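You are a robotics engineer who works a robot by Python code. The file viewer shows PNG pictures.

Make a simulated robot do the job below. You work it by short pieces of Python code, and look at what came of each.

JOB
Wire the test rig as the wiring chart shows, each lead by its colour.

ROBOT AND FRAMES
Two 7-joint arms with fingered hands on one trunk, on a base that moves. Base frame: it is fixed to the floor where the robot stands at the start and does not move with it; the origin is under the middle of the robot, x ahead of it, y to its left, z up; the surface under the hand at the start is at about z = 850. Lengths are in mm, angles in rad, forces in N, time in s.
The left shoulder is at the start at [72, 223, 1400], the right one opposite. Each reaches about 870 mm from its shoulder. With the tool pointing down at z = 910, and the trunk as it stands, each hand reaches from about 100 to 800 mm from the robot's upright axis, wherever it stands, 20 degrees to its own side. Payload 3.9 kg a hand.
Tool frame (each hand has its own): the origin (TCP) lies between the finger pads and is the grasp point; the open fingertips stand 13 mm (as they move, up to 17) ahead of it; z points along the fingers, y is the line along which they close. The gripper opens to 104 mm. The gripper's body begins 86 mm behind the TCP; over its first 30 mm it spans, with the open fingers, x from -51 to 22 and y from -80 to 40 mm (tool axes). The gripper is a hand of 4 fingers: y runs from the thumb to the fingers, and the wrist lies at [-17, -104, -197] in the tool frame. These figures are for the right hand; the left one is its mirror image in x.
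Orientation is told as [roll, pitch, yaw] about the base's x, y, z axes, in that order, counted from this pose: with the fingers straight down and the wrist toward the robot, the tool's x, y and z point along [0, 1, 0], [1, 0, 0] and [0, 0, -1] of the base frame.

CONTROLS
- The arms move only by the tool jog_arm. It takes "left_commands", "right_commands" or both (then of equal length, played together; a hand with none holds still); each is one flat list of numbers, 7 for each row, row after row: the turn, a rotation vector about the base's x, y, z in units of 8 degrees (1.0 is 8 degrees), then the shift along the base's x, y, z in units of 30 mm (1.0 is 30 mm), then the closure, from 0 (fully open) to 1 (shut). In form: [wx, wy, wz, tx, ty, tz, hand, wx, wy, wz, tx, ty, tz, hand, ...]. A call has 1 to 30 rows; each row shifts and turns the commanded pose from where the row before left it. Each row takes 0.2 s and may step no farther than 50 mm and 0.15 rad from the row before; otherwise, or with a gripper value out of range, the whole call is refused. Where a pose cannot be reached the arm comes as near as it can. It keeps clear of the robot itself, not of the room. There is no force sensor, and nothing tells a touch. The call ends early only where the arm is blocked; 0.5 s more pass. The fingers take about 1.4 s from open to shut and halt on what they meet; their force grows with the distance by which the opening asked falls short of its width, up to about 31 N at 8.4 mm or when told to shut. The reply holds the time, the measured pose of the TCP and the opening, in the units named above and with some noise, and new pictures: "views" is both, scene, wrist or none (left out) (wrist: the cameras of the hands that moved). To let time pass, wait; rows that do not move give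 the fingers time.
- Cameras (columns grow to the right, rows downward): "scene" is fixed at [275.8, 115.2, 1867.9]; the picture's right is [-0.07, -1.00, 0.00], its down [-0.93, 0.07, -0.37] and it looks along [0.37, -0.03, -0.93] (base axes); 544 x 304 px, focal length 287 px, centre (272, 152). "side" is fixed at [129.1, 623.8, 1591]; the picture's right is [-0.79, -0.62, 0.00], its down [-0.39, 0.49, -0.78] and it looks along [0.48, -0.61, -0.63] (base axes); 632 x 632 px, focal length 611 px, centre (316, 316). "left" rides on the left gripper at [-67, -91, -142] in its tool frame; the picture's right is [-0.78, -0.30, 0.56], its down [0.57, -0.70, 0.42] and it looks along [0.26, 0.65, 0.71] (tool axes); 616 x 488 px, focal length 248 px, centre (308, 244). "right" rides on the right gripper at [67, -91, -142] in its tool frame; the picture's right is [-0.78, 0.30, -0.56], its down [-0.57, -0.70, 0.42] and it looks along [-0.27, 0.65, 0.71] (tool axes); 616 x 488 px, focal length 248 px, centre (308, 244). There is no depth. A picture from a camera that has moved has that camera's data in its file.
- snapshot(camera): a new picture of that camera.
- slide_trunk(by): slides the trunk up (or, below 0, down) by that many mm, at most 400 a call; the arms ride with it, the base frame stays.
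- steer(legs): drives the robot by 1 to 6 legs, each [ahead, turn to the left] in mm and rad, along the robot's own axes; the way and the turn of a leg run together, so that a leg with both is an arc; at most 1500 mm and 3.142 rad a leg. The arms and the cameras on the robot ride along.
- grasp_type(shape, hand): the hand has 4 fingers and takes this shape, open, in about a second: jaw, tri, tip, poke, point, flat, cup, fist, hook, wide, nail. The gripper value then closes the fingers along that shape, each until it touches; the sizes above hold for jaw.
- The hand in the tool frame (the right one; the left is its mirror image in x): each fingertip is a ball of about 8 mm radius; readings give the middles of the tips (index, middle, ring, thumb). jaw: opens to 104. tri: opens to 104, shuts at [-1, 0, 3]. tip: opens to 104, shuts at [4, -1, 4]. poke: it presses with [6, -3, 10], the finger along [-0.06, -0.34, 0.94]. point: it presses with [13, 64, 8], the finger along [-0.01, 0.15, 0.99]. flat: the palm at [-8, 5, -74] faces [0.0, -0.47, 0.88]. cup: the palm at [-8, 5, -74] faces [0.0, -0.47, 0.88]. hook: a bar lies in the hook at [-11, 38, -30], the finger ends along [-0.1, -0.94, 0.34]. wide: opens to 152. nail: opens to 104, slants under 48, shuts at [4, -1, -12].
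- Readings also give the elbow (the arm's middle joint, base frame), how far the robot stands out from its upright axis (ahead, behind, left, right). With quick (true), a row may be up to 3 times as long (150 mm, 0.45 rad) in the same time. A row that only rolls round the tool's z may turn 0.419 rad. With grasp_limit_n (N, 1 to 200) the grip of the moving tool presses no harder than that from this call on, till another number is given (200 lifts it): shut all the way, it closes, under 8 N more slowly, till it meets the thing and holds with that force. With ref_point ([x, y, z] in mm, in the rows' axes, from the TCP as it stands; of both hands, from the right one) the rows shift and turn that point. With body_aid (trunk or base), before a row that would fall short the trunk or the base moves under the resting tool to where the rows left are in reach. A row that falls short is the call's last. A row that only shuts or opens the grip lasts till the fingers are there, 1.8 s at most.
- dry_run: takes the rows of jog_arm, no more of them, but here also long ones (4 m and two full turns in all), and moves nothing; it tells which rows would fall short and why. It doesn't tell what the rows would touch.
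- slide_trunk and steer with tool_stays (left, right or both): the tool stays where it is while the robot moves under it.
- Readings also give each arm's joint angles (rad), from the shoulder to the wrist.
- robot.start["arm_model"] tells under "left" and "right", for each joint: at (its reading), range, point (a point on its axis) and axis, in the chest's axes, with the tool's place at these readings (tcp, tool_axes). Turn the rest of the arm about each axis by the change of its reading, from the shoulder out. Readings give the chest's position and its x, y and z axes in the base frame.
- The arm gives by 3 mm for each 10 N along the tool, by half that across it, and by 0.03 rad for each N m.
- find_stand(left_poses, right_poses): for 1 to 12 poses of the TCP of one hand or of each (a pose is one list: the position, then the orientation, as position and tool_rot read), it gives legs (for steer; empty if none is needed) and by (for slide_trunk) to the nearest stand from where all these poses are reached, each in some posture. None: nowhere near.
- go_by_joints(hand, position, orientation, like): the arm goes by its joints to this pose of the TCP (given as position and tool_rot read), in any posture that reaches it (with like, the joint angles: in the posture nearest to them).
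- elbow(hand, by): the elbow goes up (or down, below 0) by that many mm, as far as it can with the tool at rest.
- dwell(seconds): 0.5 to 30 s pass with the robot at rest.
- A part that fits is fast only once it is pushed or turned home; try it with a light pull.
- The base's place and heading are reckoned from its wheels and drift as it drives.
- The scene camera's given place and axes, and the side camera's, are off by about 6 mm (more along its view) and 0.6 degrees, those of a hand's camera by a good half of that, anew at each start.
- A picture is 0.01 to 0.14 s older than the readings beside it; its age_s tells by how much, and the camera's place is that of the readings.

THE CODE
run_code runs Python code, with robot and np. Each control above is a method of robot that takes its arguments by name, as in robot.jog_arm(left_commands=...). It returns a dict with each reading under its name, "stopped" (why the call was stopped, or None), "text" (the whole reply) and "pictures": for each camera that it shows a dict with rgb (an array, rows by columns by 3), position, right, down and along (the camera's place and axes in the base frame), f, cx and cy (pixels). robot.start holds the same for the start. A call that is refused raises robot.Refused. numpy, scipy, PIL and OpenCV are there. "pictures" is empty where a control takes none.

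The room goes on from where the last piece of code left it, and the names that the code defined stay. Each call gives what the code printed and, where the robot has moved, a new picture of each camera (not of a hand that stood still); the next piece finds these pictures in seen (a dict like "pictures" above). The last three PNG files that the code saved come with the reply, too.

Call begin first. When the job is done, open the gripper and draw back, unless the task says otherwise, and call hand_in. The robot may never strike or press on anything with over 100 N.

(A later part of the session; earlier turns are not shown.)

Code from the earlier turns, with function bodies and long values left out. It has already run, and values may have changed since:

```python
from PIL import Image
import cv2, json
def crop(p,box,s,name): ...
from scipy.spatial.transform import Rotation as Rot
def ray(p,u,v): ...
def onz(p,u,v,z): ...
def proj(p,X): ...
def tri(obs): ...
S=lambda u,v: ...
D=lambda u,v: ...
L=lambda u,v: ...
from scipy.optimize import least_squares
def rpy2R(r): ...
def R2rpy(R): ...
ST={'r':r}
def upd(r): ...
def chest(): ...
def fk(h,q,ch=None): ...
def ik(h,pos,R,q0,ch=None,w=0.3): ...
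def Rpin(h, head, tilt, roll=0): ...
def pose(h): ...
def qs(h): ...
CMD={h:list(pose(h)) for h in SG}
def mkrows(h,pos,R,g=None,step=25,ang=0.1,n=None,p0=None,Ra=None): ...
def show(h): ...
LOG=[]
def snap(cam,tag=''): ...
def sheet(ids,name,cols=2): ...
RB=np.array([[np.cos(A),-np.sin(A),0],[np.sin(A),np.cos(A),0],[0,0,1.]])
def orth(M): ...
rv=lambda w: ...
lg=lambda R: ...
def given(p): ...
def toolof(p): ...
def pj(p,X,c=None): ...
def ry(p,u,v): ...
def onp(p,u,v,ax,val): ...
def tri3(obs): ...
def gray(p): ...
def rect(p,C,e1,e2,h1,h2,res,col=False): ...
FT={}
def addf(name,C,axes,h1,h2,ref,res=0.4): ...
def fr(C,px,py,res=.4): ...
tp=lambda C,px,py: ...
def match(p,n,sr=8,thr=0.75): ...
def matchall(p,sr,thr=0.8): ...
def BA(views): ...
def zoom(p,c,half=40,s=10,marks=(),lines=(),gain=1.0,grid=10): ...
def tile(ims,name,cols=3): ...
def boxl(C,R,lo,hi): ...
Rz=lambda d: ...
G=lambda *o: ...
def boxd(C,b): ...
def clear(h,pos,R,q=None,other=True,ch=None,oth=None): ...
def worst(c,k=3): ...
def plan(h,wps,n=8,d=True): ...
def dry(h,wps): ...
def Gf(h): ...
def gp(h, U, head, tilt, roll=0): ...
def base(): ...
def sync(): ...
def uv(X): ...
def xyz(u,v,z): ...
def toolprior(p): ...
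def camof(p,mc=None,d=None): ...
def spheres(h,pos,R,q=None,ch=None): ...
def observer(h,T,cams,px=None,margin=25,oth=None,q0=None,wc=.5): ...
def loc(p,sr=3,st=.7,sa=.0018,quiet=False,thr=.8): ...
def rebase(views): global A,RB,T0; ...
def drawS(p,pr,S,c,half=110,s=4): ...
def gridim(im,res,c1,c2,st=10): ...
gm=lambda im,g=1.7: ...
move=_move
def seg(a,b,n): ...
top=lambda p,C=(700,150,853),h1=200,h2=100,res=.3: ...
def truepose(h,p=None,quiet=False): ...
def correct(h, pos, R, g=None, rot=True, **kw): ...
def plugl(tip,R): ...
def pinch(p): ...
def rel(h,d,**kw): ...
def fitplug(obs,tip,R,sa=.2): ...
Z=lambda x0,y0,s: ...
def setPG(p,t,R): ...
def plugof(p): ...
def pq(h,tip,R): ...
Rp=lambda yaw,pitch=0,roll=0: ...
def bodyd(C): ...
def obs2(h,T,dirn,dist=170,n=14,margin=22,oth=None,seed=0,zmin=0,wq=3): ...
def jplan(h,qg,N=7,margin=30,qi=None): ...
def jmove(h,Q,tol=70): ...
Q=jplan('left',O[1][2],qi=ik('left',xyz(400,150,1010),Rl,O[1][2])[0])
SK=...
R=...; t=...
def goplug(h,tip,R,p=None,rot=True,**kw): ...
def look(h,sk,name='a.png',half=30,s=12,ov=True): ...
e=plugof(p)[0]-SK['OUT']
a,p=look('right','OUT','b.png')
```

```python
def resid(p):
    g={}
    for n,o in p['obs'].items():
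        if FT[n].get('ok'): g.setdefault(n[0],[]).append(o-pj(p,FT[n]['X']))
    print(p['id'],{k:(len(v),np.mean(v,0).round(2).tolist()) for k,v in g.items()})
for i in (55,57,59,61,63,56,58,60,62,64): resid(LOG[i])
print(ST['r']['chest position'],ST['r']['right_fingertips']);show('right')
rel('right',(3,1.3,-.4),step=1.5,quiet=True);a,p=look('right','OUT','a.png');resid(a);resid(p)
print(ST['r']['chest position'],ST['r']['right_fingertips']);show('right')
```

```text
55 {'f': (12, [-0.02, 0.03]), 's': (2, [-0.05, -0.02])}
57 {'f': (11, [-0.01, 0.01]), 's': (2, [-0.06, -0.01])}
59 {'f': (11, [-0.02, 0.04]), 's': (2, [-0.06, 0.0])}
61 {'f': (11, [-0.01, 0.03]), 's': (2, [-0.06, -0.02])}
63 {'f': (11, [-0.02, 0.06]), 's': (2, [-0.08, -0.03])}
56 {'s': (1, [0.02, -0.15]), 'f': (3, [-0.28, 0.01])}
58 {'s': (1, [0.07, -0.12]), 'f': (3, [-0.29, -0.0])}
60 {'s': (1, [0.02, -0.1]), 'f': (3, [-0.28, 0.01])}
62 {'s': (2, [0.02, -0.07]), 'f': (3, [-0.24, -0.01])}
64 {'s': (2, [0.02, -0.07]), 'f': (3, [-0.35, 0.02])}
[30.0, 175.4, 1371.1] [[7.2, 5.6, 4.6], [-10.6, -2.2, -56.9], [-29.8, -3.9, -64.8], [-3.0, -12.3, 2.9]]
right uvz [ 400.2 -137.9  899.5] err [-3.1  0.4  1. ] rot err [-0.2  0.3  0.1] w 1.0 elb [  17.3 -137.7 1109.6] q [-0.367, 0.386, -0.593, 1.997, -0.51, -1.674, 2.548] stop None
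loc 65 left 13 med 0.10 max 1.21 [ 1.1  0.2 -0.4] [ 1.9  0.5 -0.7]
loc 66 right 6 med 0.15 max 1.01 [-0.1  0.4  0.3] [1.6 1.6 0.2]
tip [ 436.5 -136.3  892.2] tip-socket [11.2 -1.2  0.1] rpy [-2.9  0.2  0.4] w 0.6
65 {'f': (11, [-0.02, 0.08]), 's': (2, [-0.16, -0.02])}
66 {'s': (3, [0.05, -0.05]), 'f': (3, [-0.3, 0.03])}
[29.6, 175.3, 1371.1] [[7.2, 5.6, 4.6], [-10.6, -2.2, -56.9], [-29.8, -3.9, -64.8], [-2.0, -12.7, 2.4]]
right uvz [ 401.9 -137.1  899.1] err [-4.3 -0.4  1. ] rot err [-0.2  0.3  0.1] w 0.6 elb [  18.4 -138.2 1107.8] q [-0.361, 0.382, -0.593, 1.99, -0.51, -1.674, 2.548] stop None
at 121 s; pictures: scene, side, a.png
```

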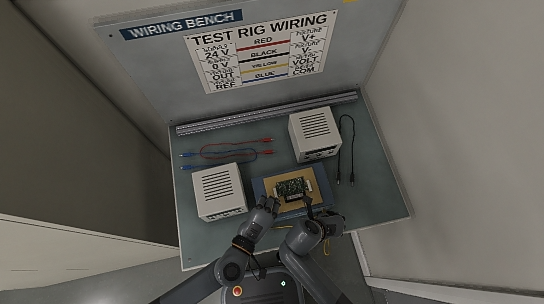

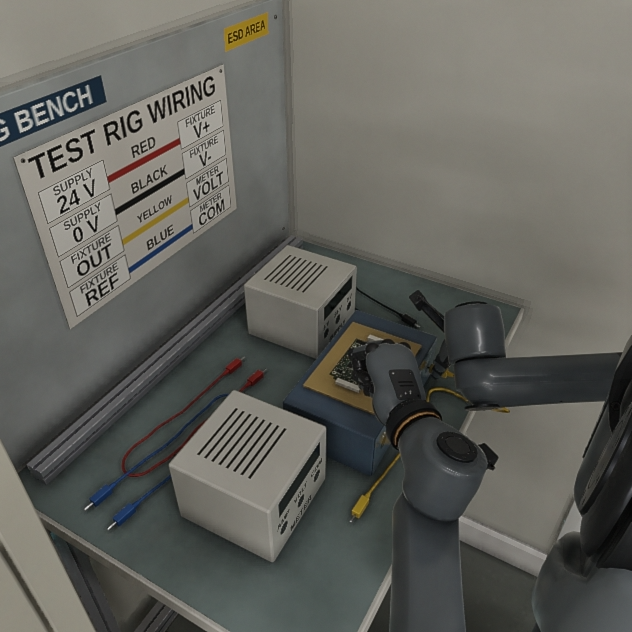

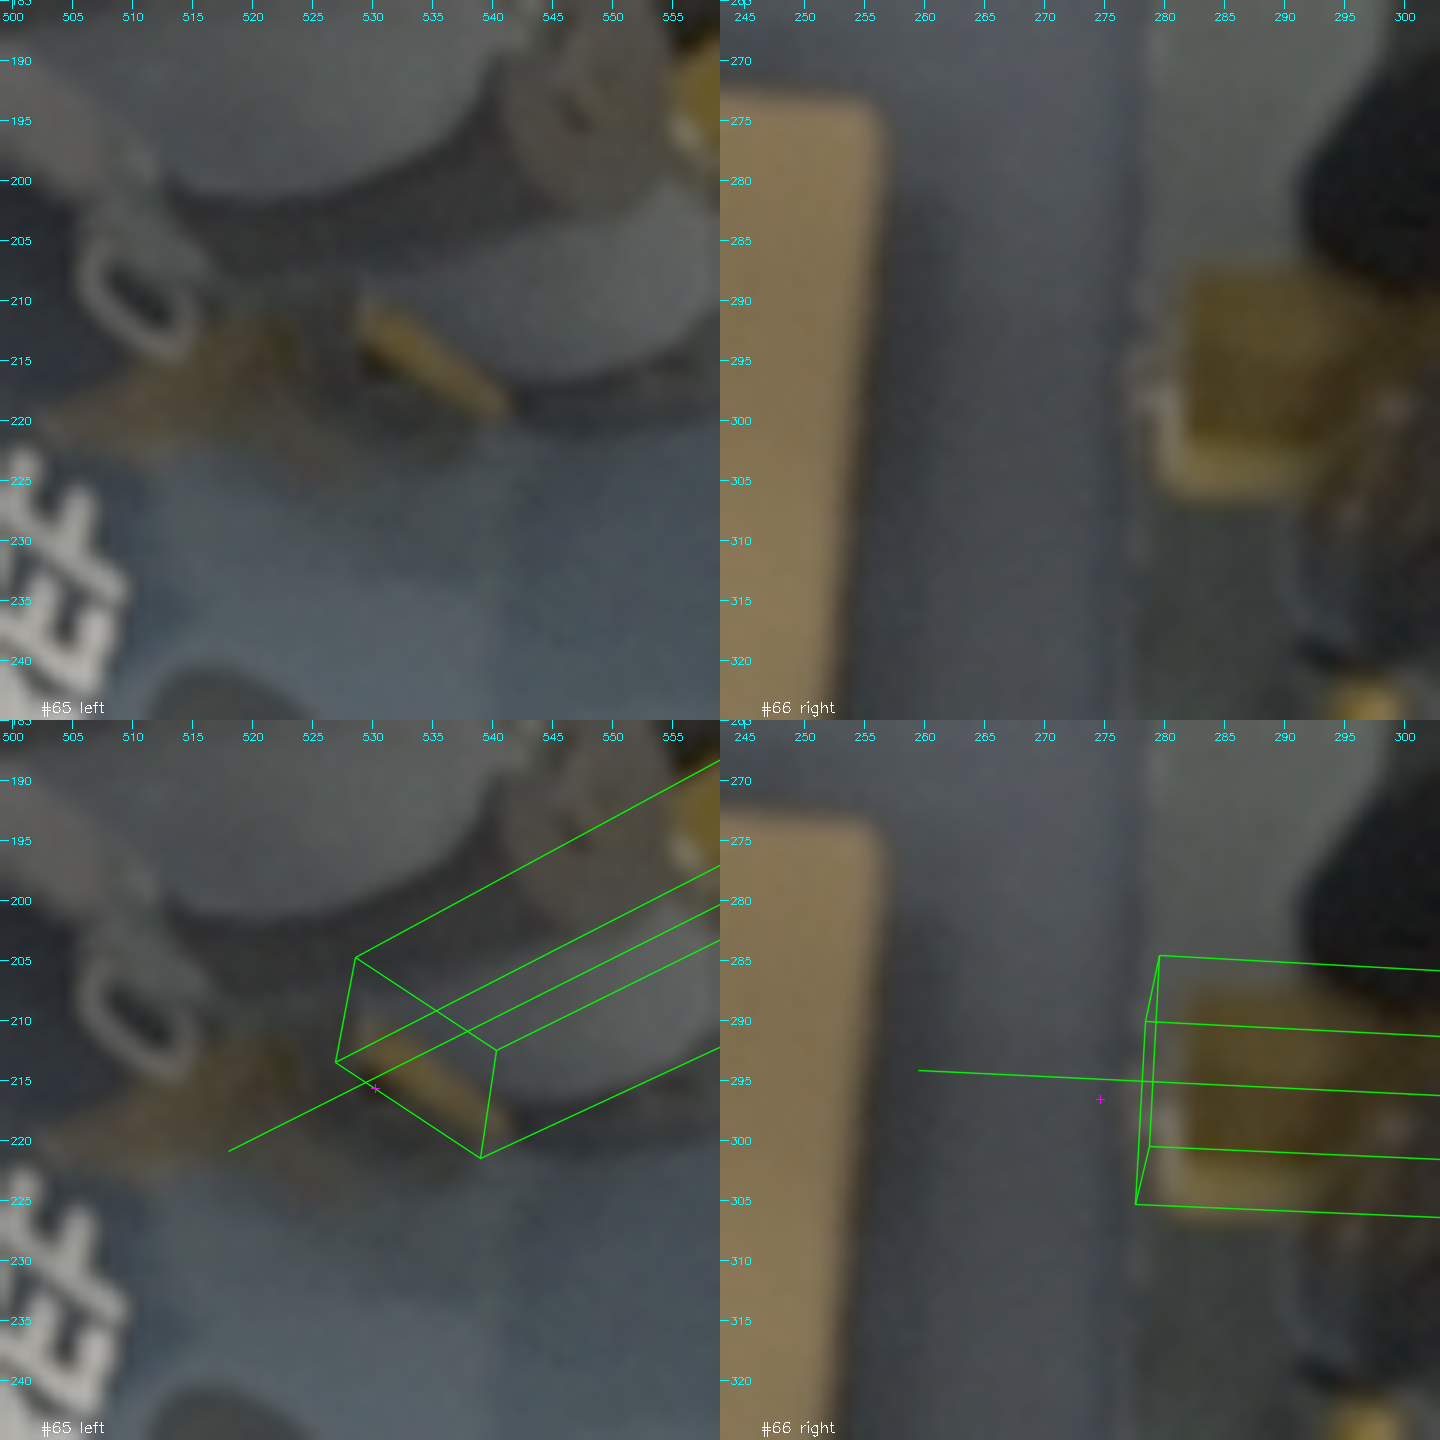

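```python
rel('right',(3,.5,0),step=1.5,quiet=True);a,p=look('right','OUT','a.png');resid(a)
print(ST['r']['chest position'],ST['r']['right_fingertips']);show('right')
rel('right',(3,.3,0),step=1.5,quiet=True);a,p=look('right','OUT','b.png');resid(a)
print(ST['r']['chest position'],ST['r']['right_fingertips']);show('right')
```

```text
loc 67 left 12 med 0.09 max 1.55 [ 1.2  0.2 -0.4] [ 2.2  0.5 -0.7]
loc 68 right 6 med 0.12 max 0.65 [ 0.2  0.4 -0.5] [1.2 1.2 0.5]
tip [ 440.3 -135.4  891.8] tip-socket [15.  -0.3 -0.3] rpy [-2.9  0.2  0.4] w 0.6
67 {'f': (10, [-0.05, 0.11]), 's': (2, [-0.16, -0.03])}
[29.8, 175.2, 1371.1] [[7.2, 5.6, 4.6], [-10.6, -2.2, -56.9], [-29.8, -3.9, -64.8], [-2.0, -12.7, 2.4]]
right uvz [ 405.5 -136.   899.2] err [-3.8  0.4  1.1] rot err [-0.1  0.2 -0.1] w 0.6 elb [  24.8 -138.2 1104.4] q [-0.351, 0.375, -0.593, 1.979, -0.51, -1.676, 2.548] stop None
loc 69 left 12 med 0.08 max 1.16 [0.5 0.1 0.7] [ 1.1 -0.1 -1. ]
loc 70 right 6 med 0.12 max 0.42 [-0.2  0.5 -0. ] [0.6 0.1 1. ]
tip [ 440.7 -135.4  891.8] tip-socket [15.4 -0.3 -0.3] rpy [-2.9  0.3  0.3] w 0.9
69 {'f': (10, [-0.02, 0.08]), 's': (2, [-0.07, 0.0])}
[28.4, 175.2, 1369.9] [[7.2, 5.6, 4.6], [-10.6, -2.2, -56.9], [-29.8, -3.9, -64.8], [-2.0, -12.7, 2.4]]
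right uvz [ 406.1 -136.   899.3] err [-6.2 -0.3  1.2] rot err [-0.2  0.4 -0.1] w 0.9 elb [  24.2 -141.1 1105.4] q [-0.344, 0.372, -0.592, 1.976, -0.506, -1.679, 2.543] stop None
at 122 s; pictures: scene, right, side, a.png, b.png
```

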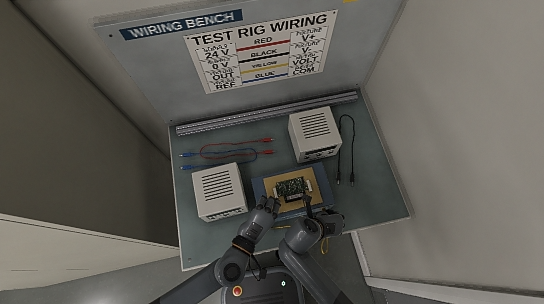

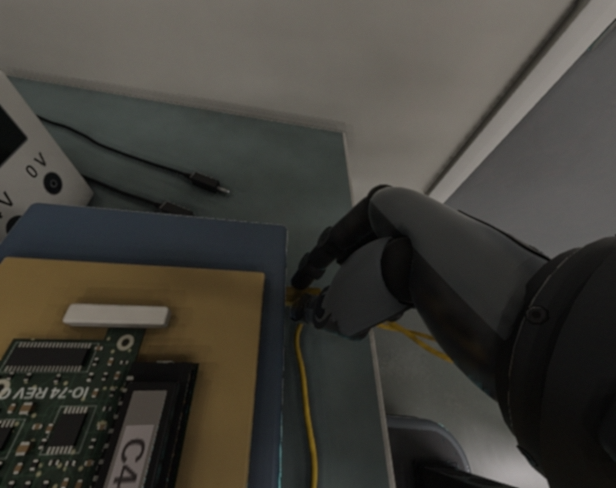

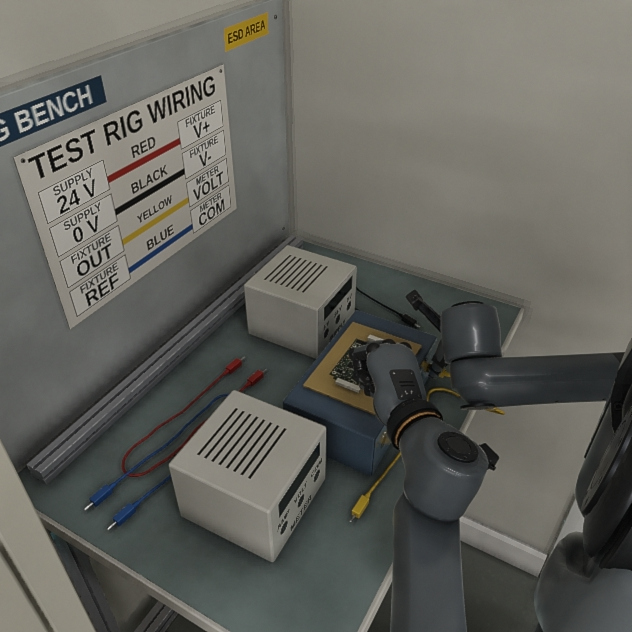

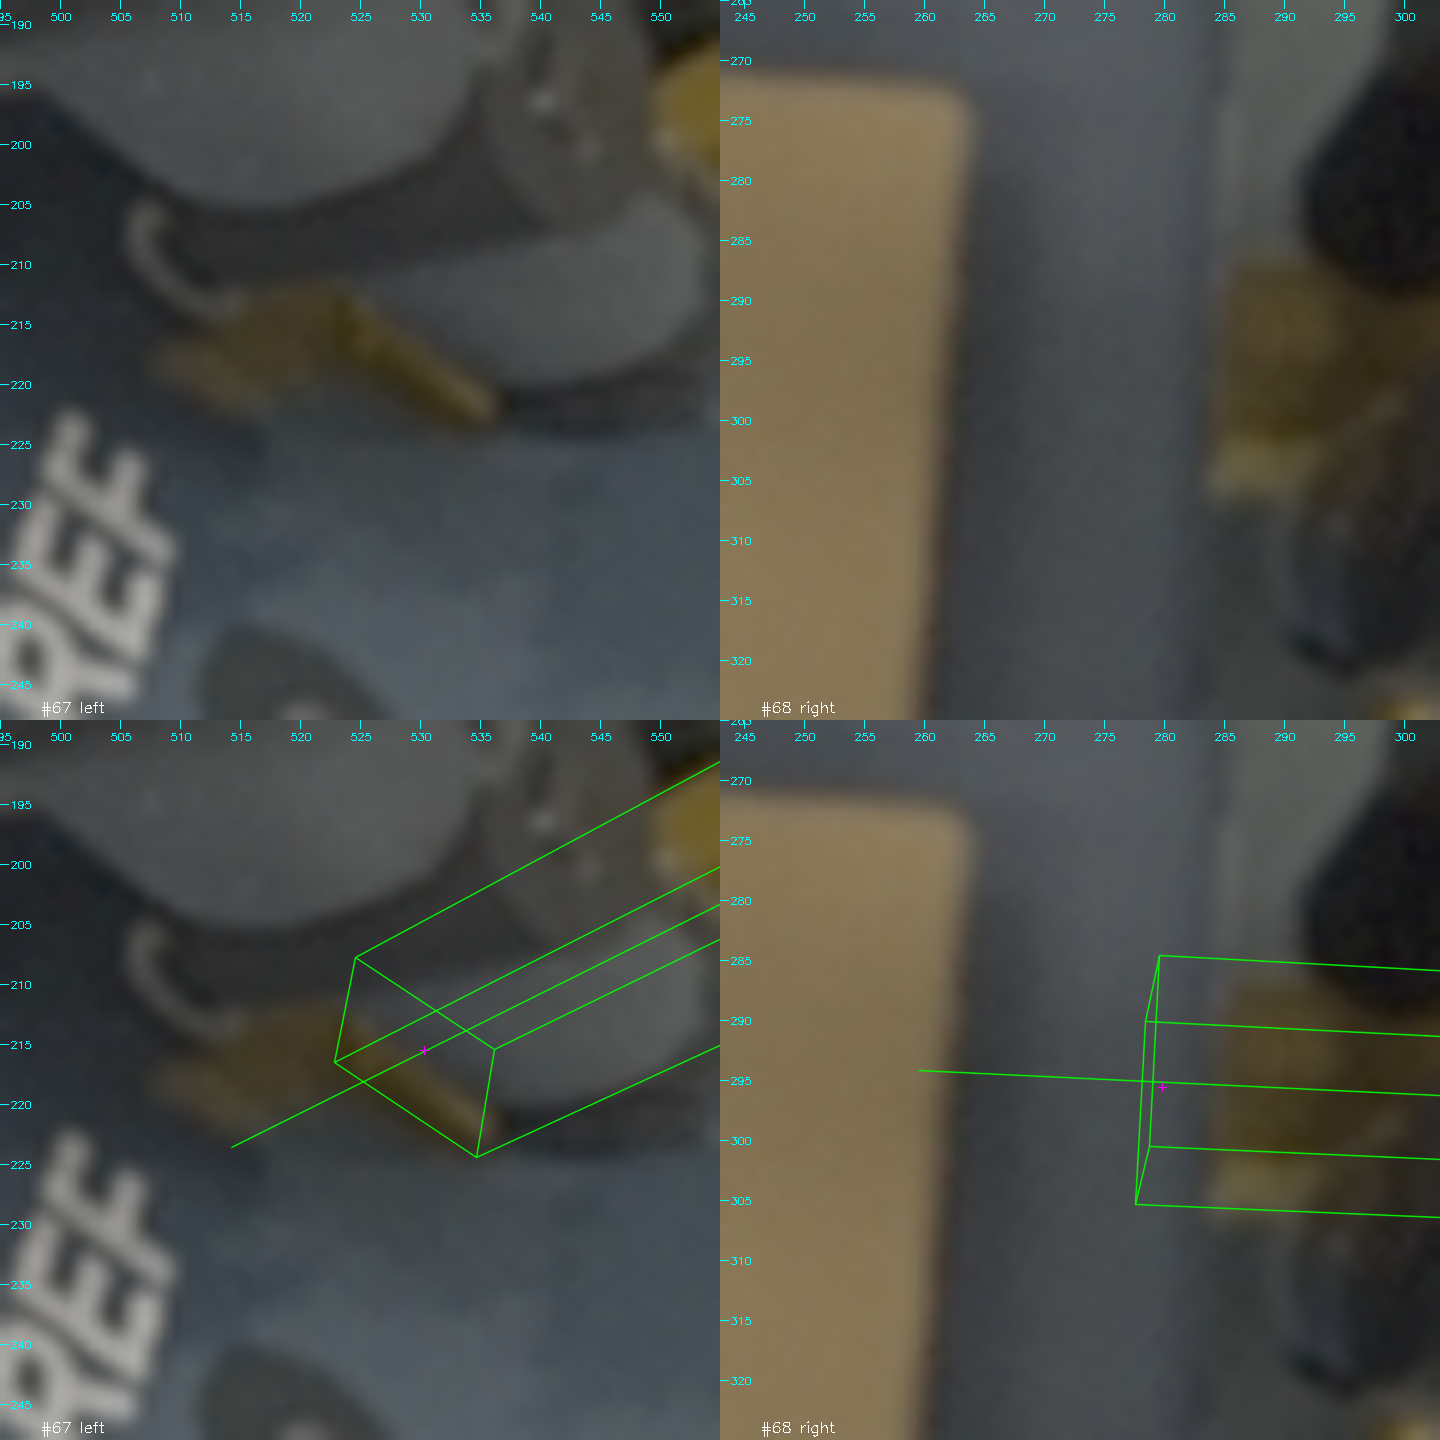

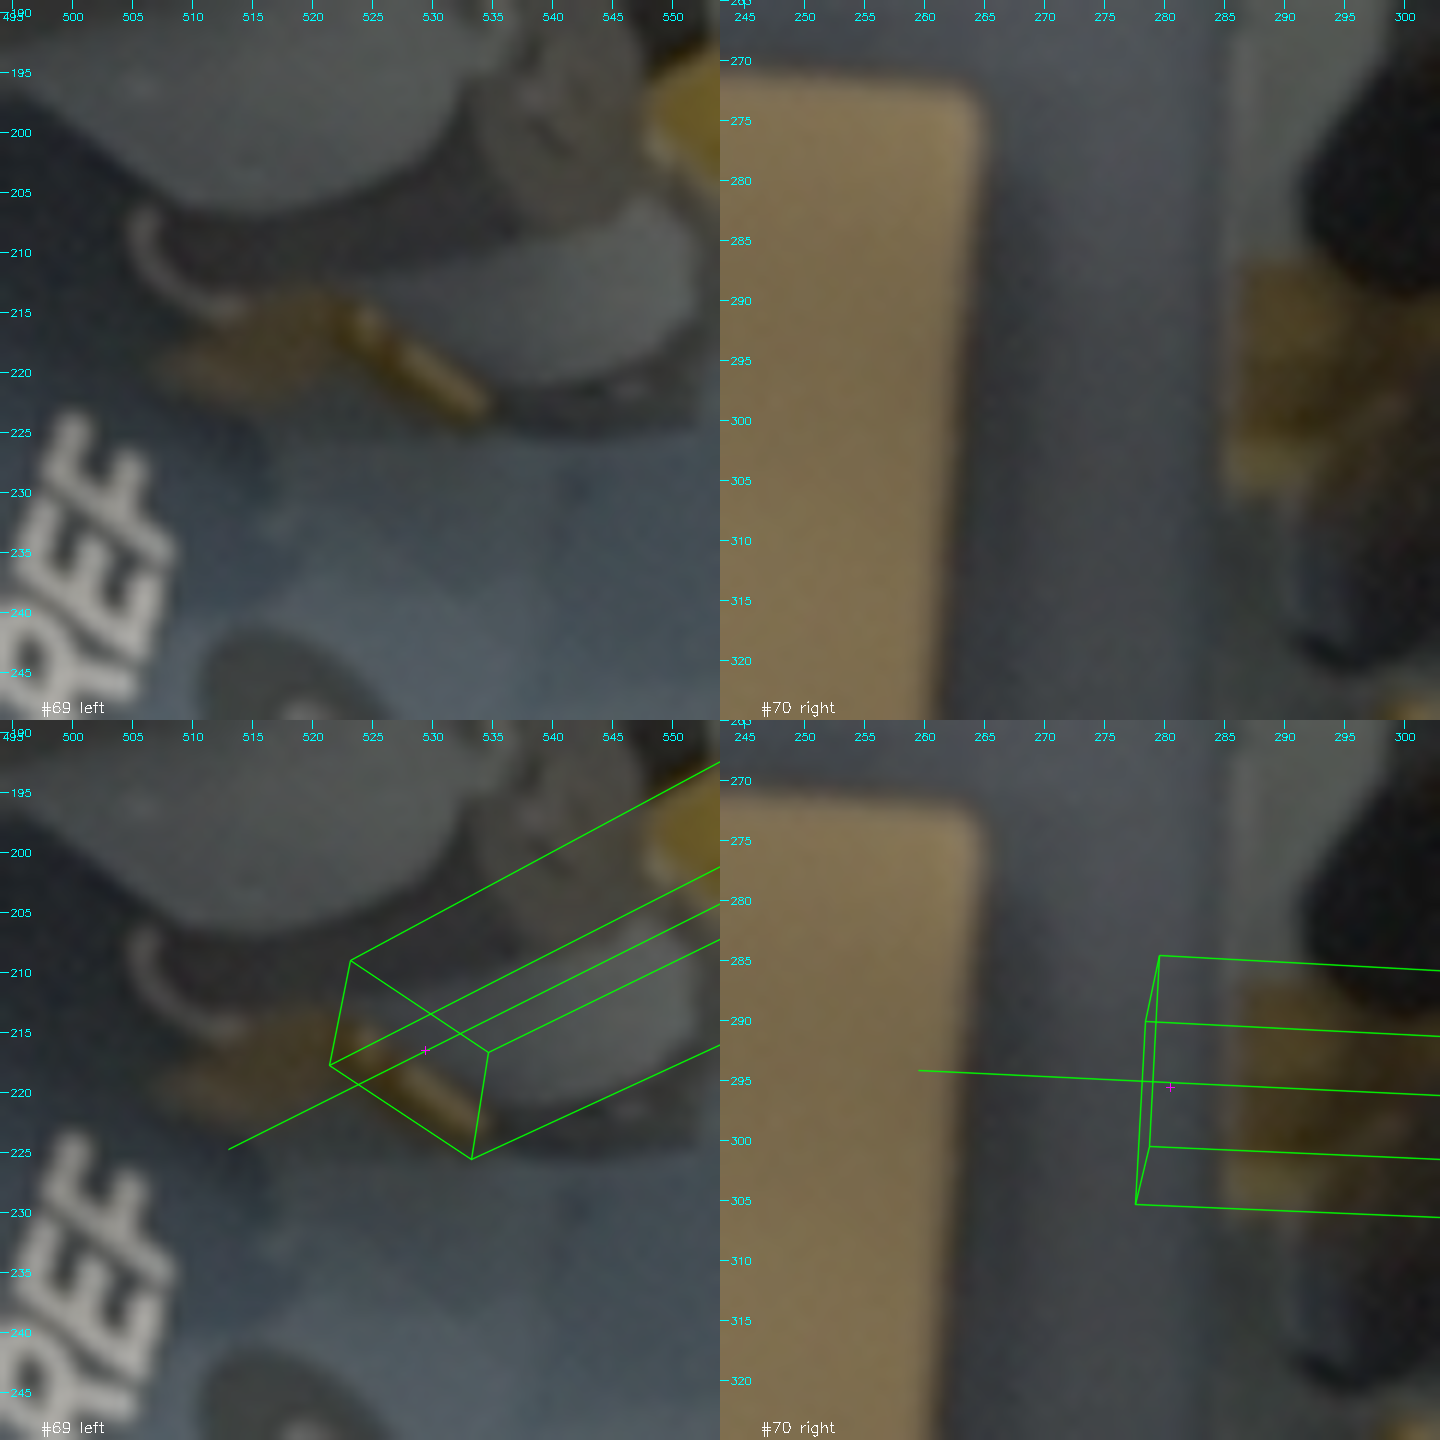

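```python
rel('right',(-9,-1,0),step=3,quiet=True);a,p=look('right','OUT','a.png');show('right')
rel('right',(-2.5,0,0),step=3,quiet=True);a,p=look('right','OUT','a.png');show('right')
rel('right',(2,0,0),step=3,quiet=True)
move('right',g=0.78)
rel('right',(-10,-8,35),step=10)
a=loc(snap('left'));p=loc(snap('right'))
def home(sk,yaw,roll=0): R=Rp(yaw,0,roll);return SK[sk]+R@[14,0,0],R
t,R=home('OUT',.5,-3)
tile([zoom(x,pj(x,t+R@[-25,0,0]),40,9,gain=1.6,grid=5) for x in (a,p)]+[zoom(x,pj(x,t+R@[-25,0,0]),40,9,lines=plugl(t,R),gain=1.6,grid=5) for x in (a,p)],'b.png',2)
```

```text
loc 71 left 12 med 0.08 max 0.69 [ 0.8 -0.2  0.8] [ 1.5  0.2 -0.6]
loc 72 right 6 med 0.12 max 0.99 [0.  0.  0.5] [ 1.   0.6 -0.4]
tip [ 439.4 -135.3  891.7] tip-socket [14.1 -0.2 -0.4] rpy [-2.8  0.   0.6] w 0.9
right uvz [ 404.3 -135.6  897.8] err [ 0.8  2.2 -0.3] rot err [-0.1  0.1  0.3] w 0.9 elb [  21.  -138.2 1103.4] q [-0.363, 0.379, -0.592, 1.988, -0.515, -1.667, 2.546] stop None
loc 73 left 12 med 0.08 max 0.77 [ 0.4 -0.4  0.4] [ 1.5  0.3 -0.5]
loc 74 right 6 med 0.15 max 1.04 [-0.3  0.8  0.3] [1.4 1.3 1.5]
tip [ 438.9 -134.9  891.6] tip-socket [13.6  0.2 -0.5] rpy [-2.8 -0.1  0.7] w 0.9
right uvz [ 404.2 -136.1  897. ] err [ 3.2  2.1 -1.1] rot err [-0.  -0.   0.2] w 0.9 elb [  19.6 -137.7 1105.7] q [-0.368, 0.379, -0.592, 1.993, -0.518, -1.662, 2.548] stop None
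right uvz [ 404.2 -136.   899.6] err [1.3 1.9 1.5] rot err [0.1 0.1 0.3] w 24.3 elb [  20.1 -136.7 1107.4] q [-0.365, 0.377, -0.592, 1.993, -0.517, -1.667, 2.543] stop None
right uvz [ 393.8 -143.9  933.8] err [0.8 1.9 0.7] rot err [0.1 0.1 0.3] w 23.8 elb [   9.5 -145.5 1112.8] q [-0.405, 0.408, -0.571, 2.122, -0.51, -1.728, 2.494] stop None
loc 75 left 14 med 0.06 max 0.51 [0.3 0.4 0.5] [ 1.4  0.9 -1.3]
loc 76 right 8 med 0.20 max 1.43 [-0.4  0.1  0.9] [-0.4  1.3 -0.7]
at 127 s; pictures: scene, right, side, a.png, b.png
```

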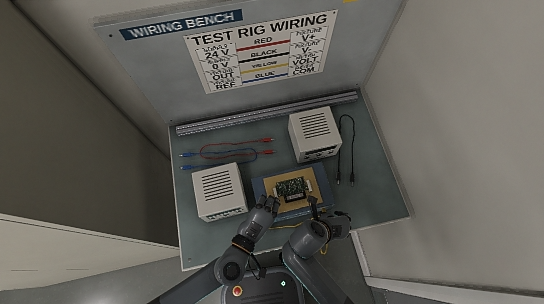

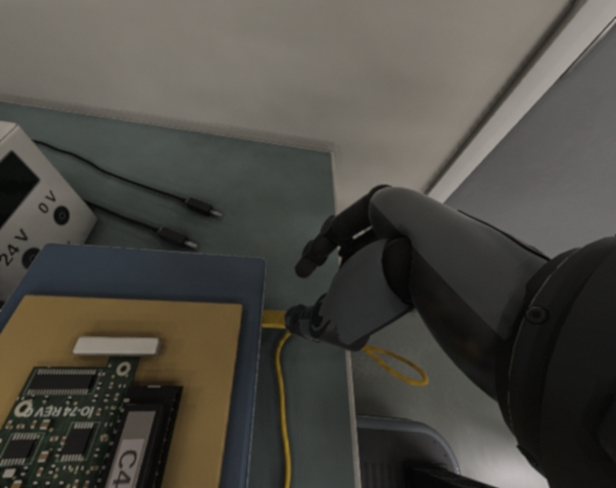

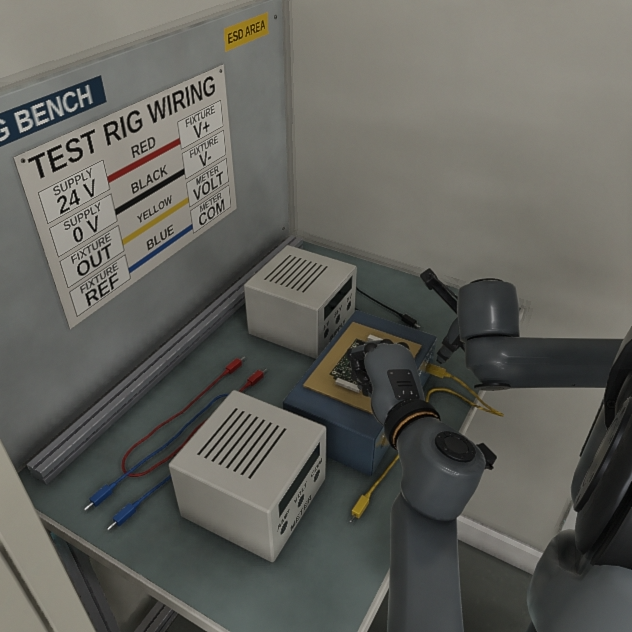

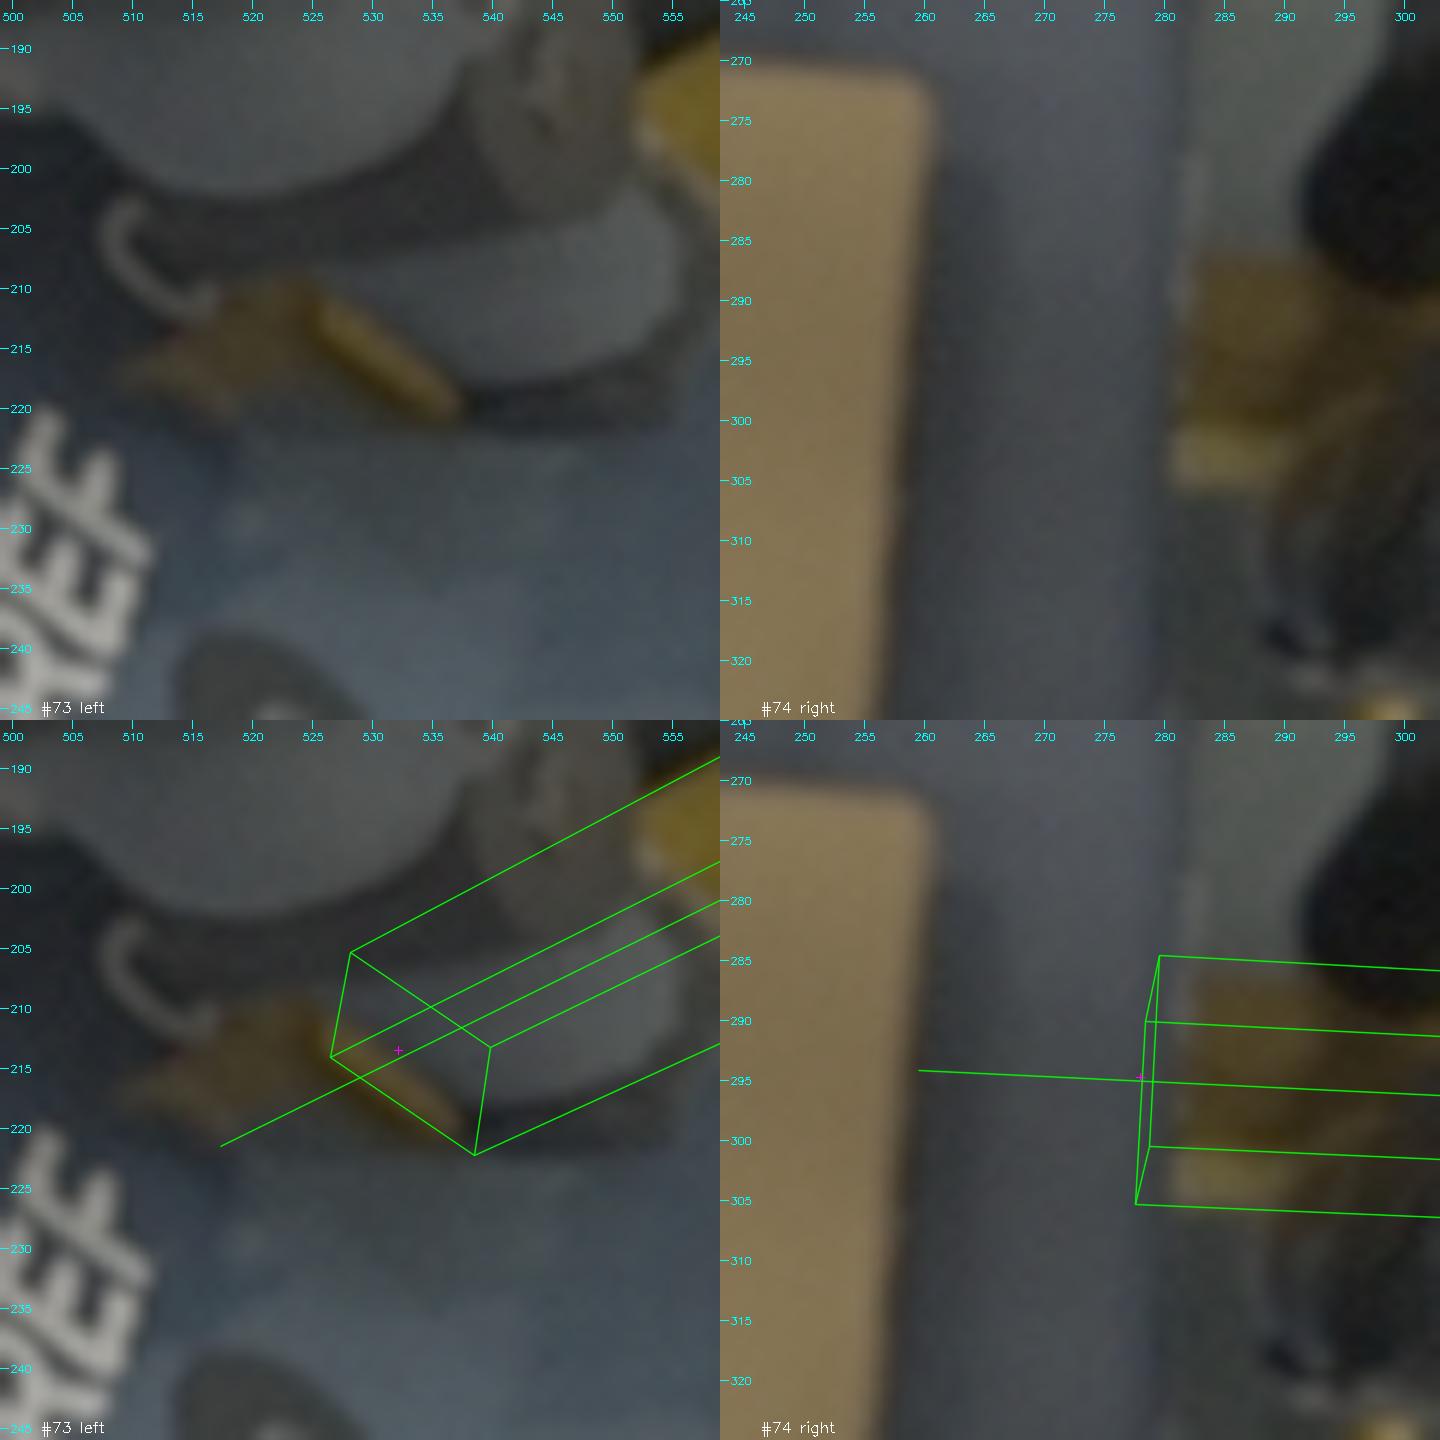

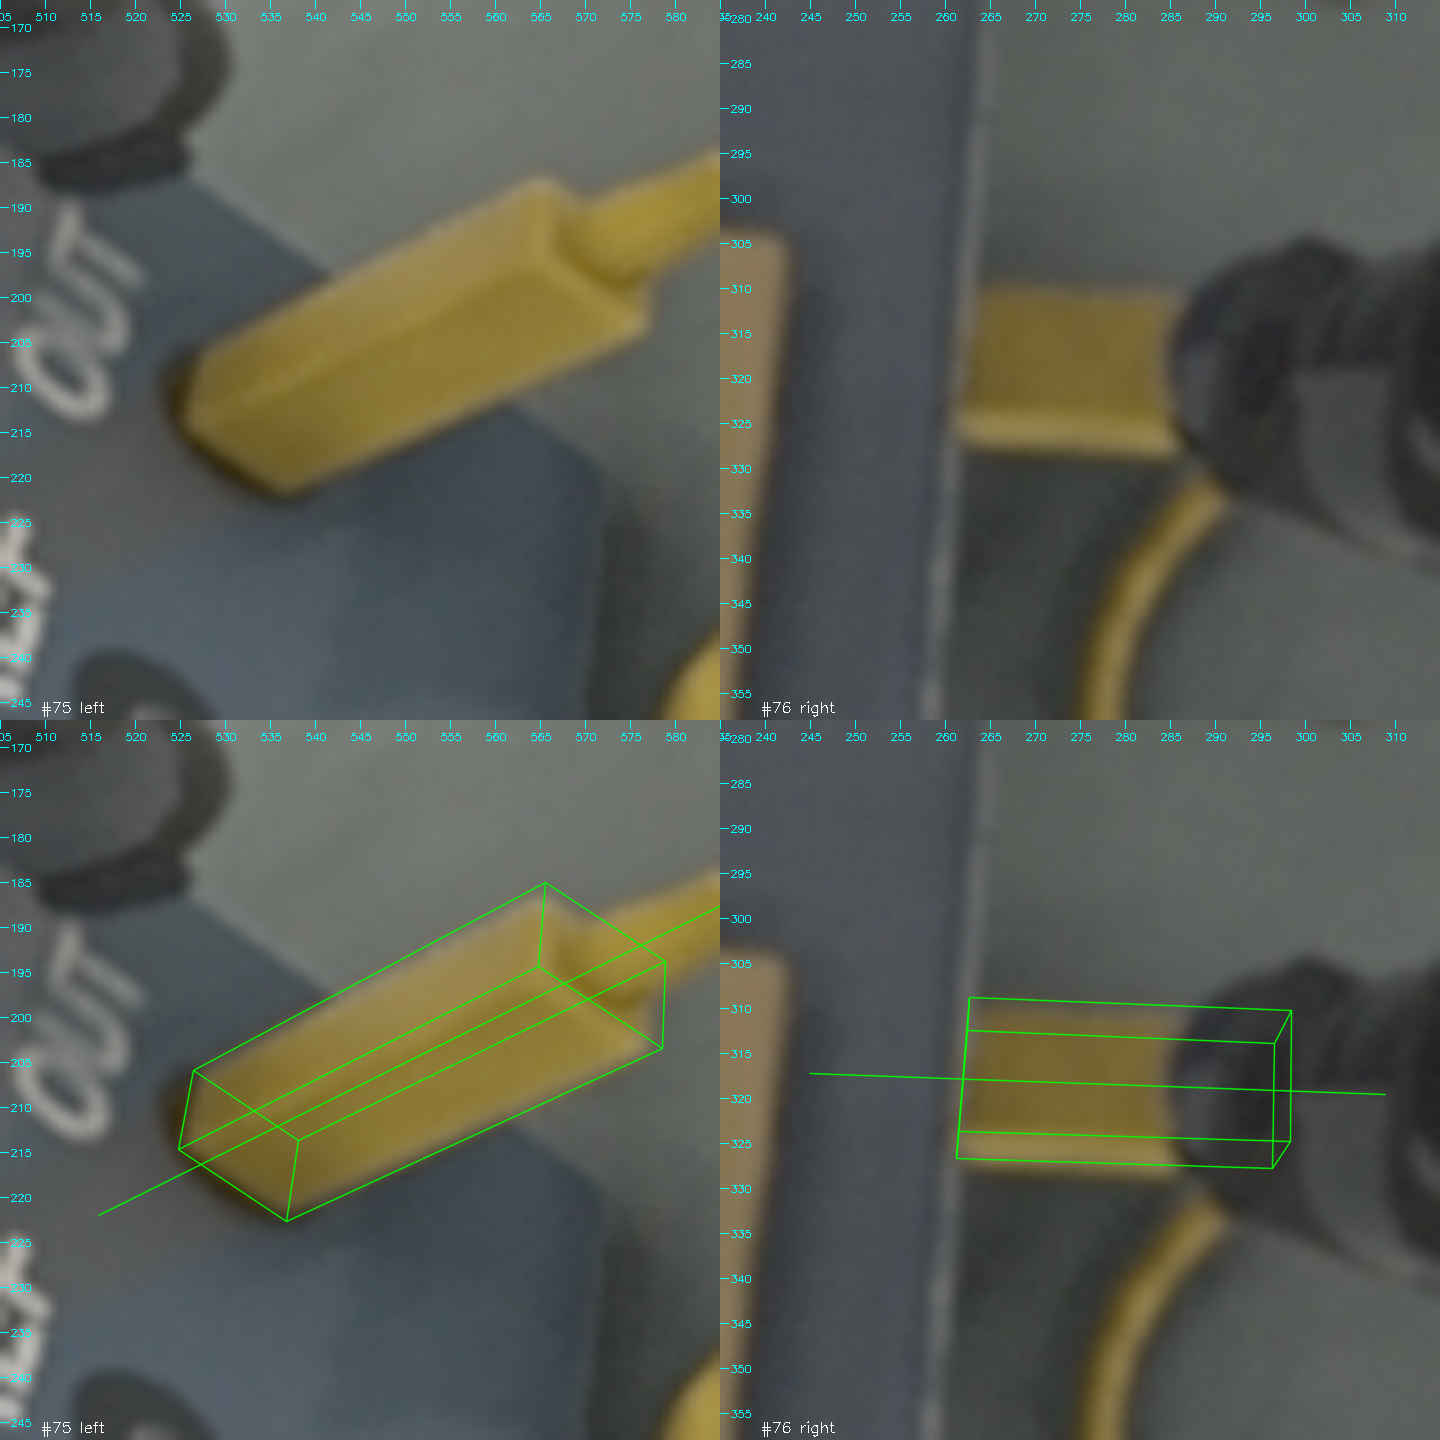

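```python
rel('right',(-5,0,60))
jmove('left',Q[::-1][2:])
a=loc(snap('left'))
Image.fromarray(top(a,(400,130,862),90,70,.2)).save('a.png')
```

```text
right uvz [ 388.  -141.6  993. ] err [-0.3  4.1 -0.1] rot err [0.2 0.2 0.2] w 23.8 elb [   3.7 -124.4 1104.3] q [-0.428, 0.332, -0.531, 2.283, -0.583, -1.843, 2.33] stop None
left uvz [409.1 294.2 904. ] err [-0.6 -2.1 -1.5] rot err [ 0.  -0.2  0. ] w 10.5 elb [ 126.7  642.9 1232.4] q [-0.26, 1.147, -0.942, 2.152, -0.473, -0.539, 1.84] stop None
loc 77 left 19 med 0.10 max 0.28 [-0.1  1.   0.3] [-1.  -0.3 -0.6]
at 134 s; pictures: scene, right, left, side, a.png
```

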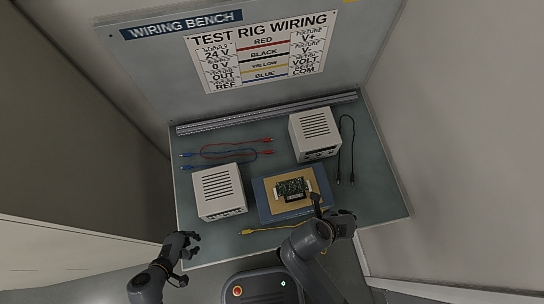

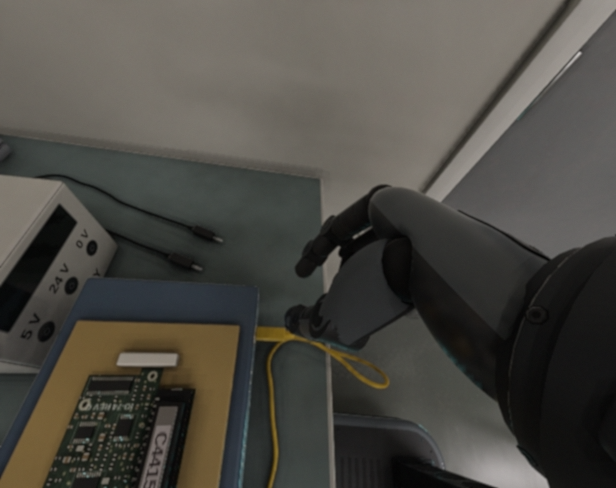

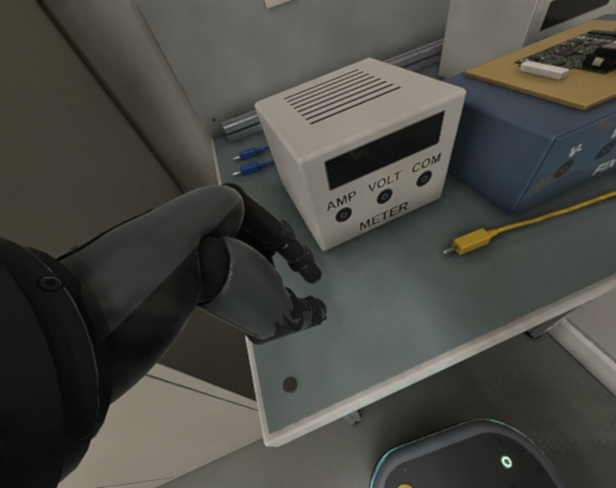

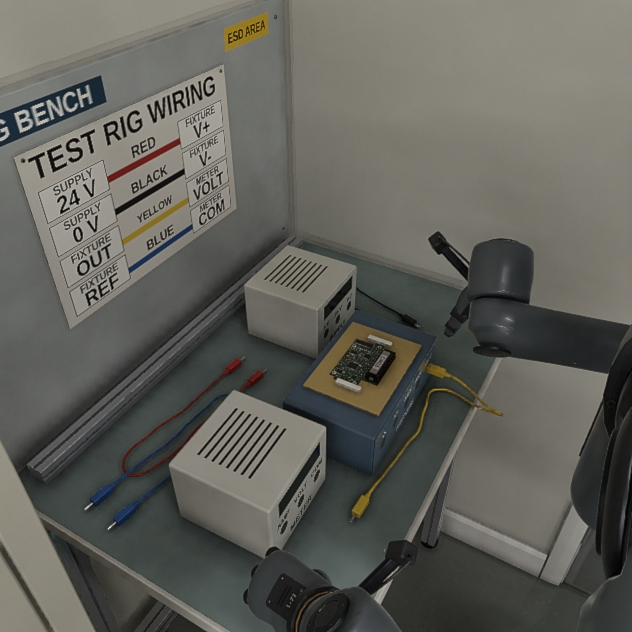

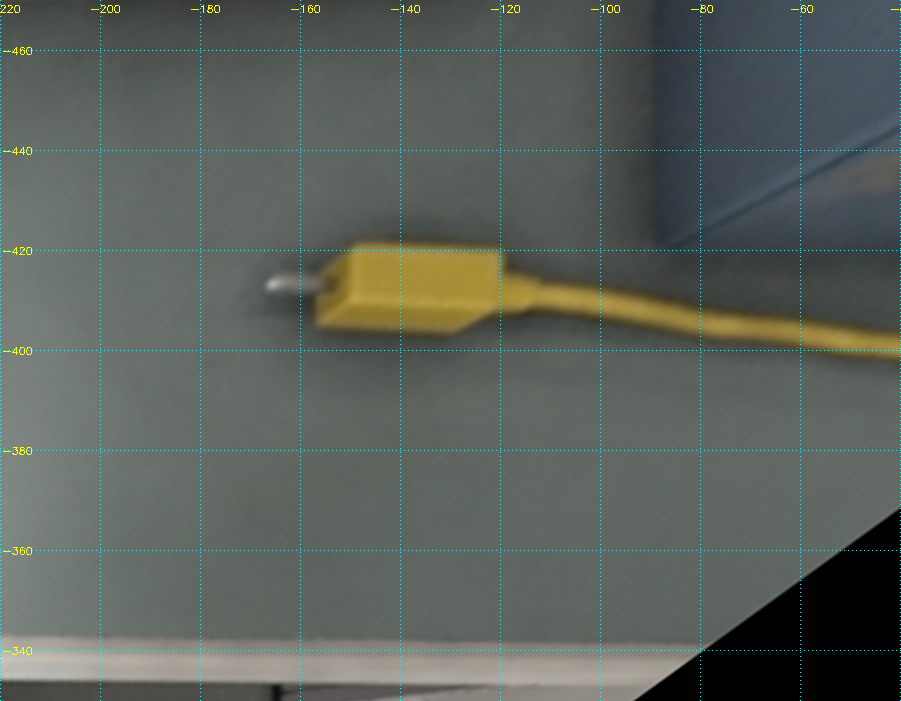

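```python
for tl in (0,5,10,15,20):
  for hd in (88,93):
    p_,R_=gp('right',(415,132,860),hd,tl);c=clear('right',p_,R_,other=False);print(tl,hd,[(k,round(c[k].min(),1),c[k].argmin()) for k in('fix','met','pcb')])
for rl in (0,20,35,50):
    p_,R_=gp('right',(460,188,896),-4,10,rl);q,e=ik('right',p_,R_,qs('right'));print(rl,q.round(2).tolist(),round(e),worst(clear('right',p_,R_,q,other=False)))
```

```text
0 88 [('fix', np.float64(-2.4), np.int64(30)), ('met', np.float64(19.4), np.int64(6)), ('pcb', np.float64(33.7), np.int64(31))]
0 93 [('fix', np.float64(-0.9), np.int64(30)), ('met', np.float64(19.0), np.int64(6)), ('pcb', np.float64(34.9), np.int64(31))]
5 88 [('fix', np.float64(-7.8), np.int64(30)), ('met', np.float64(19.6), np.int64(6)), ('pcb', np.float64(26.7), np.int64(31))]
5 93 [('fix', np.float64(-7.2), np.int64(31)), ('met', np.float64(18.9), np.int64(6)), ('pcb', np.float64(27.7), np.int64(31))]
10 88 [('fix', np.float64(-12.8), np.int64(30)), ('met', np.float64(19.8), np.int64(6)), ('pcb', np.float64(20.1), np.int64(31))]
10 93 [('fix', np.float64(-12.1), np.int64(31)), ('met', np.float64(18.9), np.int64(6)), ('pcb', np.float64(21.0), np.int64(31))]
15 88 [('fix', np.float64(-17.5), np.int64(31)), ('met', np.float64(20.0), np.int64(6)), ('pcb', np.float64(14.0), np.int64(31))]
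15 93 [('fix', np.float64(-17.5), np.int64(31)), ('met', np.float64(18.8), np.int64(6)), ('pcb', np.float64(14.7), np.int64(31))]
20 88 [('fix', np.float64(-17.4), np.int64(31)), ('met', np.float64(20.2), np.int64(6)), ('pcb', np.float64(8.5), np.int64(31))]
20 93 [('fix', np.float64(-23.4), np.int64(31)), ('met', np.float64(18.7), np.int64(6)), ('pcb', np.float64(8.9), np.int64(31))]
0 [0.13, -0.38, -0.84, 1.13, -0.55, -1.99, 2.76] 11 [(3.3, 'met', 16), (38.0, 'table', 0), (62.3, 'fix', 6)]
20 [0.04, -0.26, -0.82, 1.46, -0.35, -1.91, 2.68] 0 [(5.1, 'met', 16), (33.0, 'table', 0), (45.1, 'fix', 9)]
35 [-0.11, -0.25, -0.71, 1.64, -0.28, -1.76, 2.53] 0 [(6.6, 'met', 16), (25.5, 'fix', 10), (29.2, 'table', 3)]
50 [-0.16, -0.16, -0.64, 1.78, -0.02, -1.65, 2.45] 0 [(8.1, 'met', 16), (13.8, 'fix', 10), (22.6, 'table', 3)]
at 134 s; pictures: none, as the robot has not moved
```

```python
def pinchpos(p):
    o,Gm=Gf(p['cam']);t,R=toolof(p);return t+R@o
def pick(h,U,head,tilt,F=25,z=859.6,g=0.78,lift=25,hover=22):
    U=np.array([U[0],U[1],z])
    move(h,*gp(h,U+[0,0,hover],head,tilt),g=g,step=15,quiet=True)
    correct(h,*gp(h,U+[0,0,hover],head,tilt))
    p=loc(snap(h));e=U+[0,0,hover]-pinchpos(p);print('hover err',-e)
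    rel(h,np.r_[e[:2]*.7,-hover+3+e[2]*.7],step=7,quiet=True)
    p=loc(snap(h));e=U-pinchpos(p);print('low err',-e)
    rel(h,np.r_[e[:2]*.6,e[2]],step=3,quiet=True)
    p0=loc(snap(h));print('at',pinchpos(p0))
    move(h,g=1.0,grasp_limit_n=5,quiet=True);w5=ST['r'][h+'_grip_width']
    move(h,g=1.0,grasp_limit_n=F,n=3,quiet=True);print('widths',w5,ST['r'][h+'_grip_width'])
    if lift: rel(h,(0,0,lift),step=7,quiet=True)
    p=loc(snap(h));print('lifted',pinchpos(p),ST['r'][h+'_grip_width'],ST['r'][h+'_fingertips'])
    return p0,p
def place(h,U,head,tilt,z=860.5,g=0.78,up=30,hover=15):
    U=np.array([U[0],U[1],z])
    move(h,*gp(h,U+[0,0,hover],head,tilt),step=12,quiet=True)
    p=loc(snap(h));e=U-pinchpos(p);rel(h,e,step=5,quiet=True)
    p=loc(snap(h));print('down at',pinchpos(p))
    move(h,g=1.0,grasp_limit_n=4,n=2,quiet=True)
    move(h,g=g,quiet=True);rel(h,(0,0,up),step=8,quiet=True)
    return loc(snap(h))
W=[gp('right',(380,-20,1000),45,15),gp('right',(405,135,990),90,0),gp('right',(415,133,900),90,-4)]
plan('right',W)
for w in W: move('right',*w,quiet=True)
p0,p=pick('right',(415,133),90,-4,F=10,lift=8)
tile([zoom(x,(300,295),50,7,gain=1.5) for x in (p0,p)],'a.png',2)
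```

```text
right q [-0.37, 0.59, -0.89, 2.42, -0.58, -1.68, 1.9] e 0.0 elb [   9.  -187.6 1132.3] min clear [(51.3, 'pcb', 0), (58.8, 'fix', 0), (134.5, 'table', 0)]
right q [0.06, 0.41, -1.22, 2.18, -0.49, -1.71, 1.37] e 0.0 elb [ 133.4 -148.7 1096.5] min clear [(42.7, 'pcb', 0), (50.9, 'met', 3), (52.3, 'fix', 0)]
right q [0.07, 0.4, -1.26, 1.91, -0.52, -1.54, 1.49] e 0.0 elb [ 136.1 -146.6 1096. ] min clear [(5.9, 'fix', 29), (19.1, 'met', 6), (23.8, 'arm', 38)]
every row is in reach
loc 78 right 14 med 0.09 max 0.36 [0.6 0.1 0.3] [ 0.7 -1.  -0.1]
correct [-2.  -1.5 -0.5] [-0.1 -0.1 -0.1]
loc 79 right 14 med 0.09 max 0.40 [ 0.1 -0.9  0.2] [ 1.6  0.  -0.7]
hover err [ 0.4  0.1 -0.8]
loc 80 right 13 med 0.09 max 0.30 [ 0.  -0.2 -0. ] [ 1.3 -0.8 -0.1]
low err [-0.9  0.7  3.1]
loc 81 right 13 med 0.11 max 0.33 [ 0.5 -0.3  0.6] [ 1.9 -0.5 -0.8]
at [414.6 133.  861.1]
widths 6.5 6.7
loc 82 right 13 med 0.09 max 0.24 [ 0.3 -0.2 -0.1] [ 1.1 -0.9  0.2]
lifted [414.4 132.2 867.1] 6.7 [[7.7, 9.7, 3.7], [-10.6, -1.7, -57.2], [-30.9, -4.8, -64.1], [-0.8, -11.4, 2.5]]
at 146 s; pictures: scene, right, side, a.png
```

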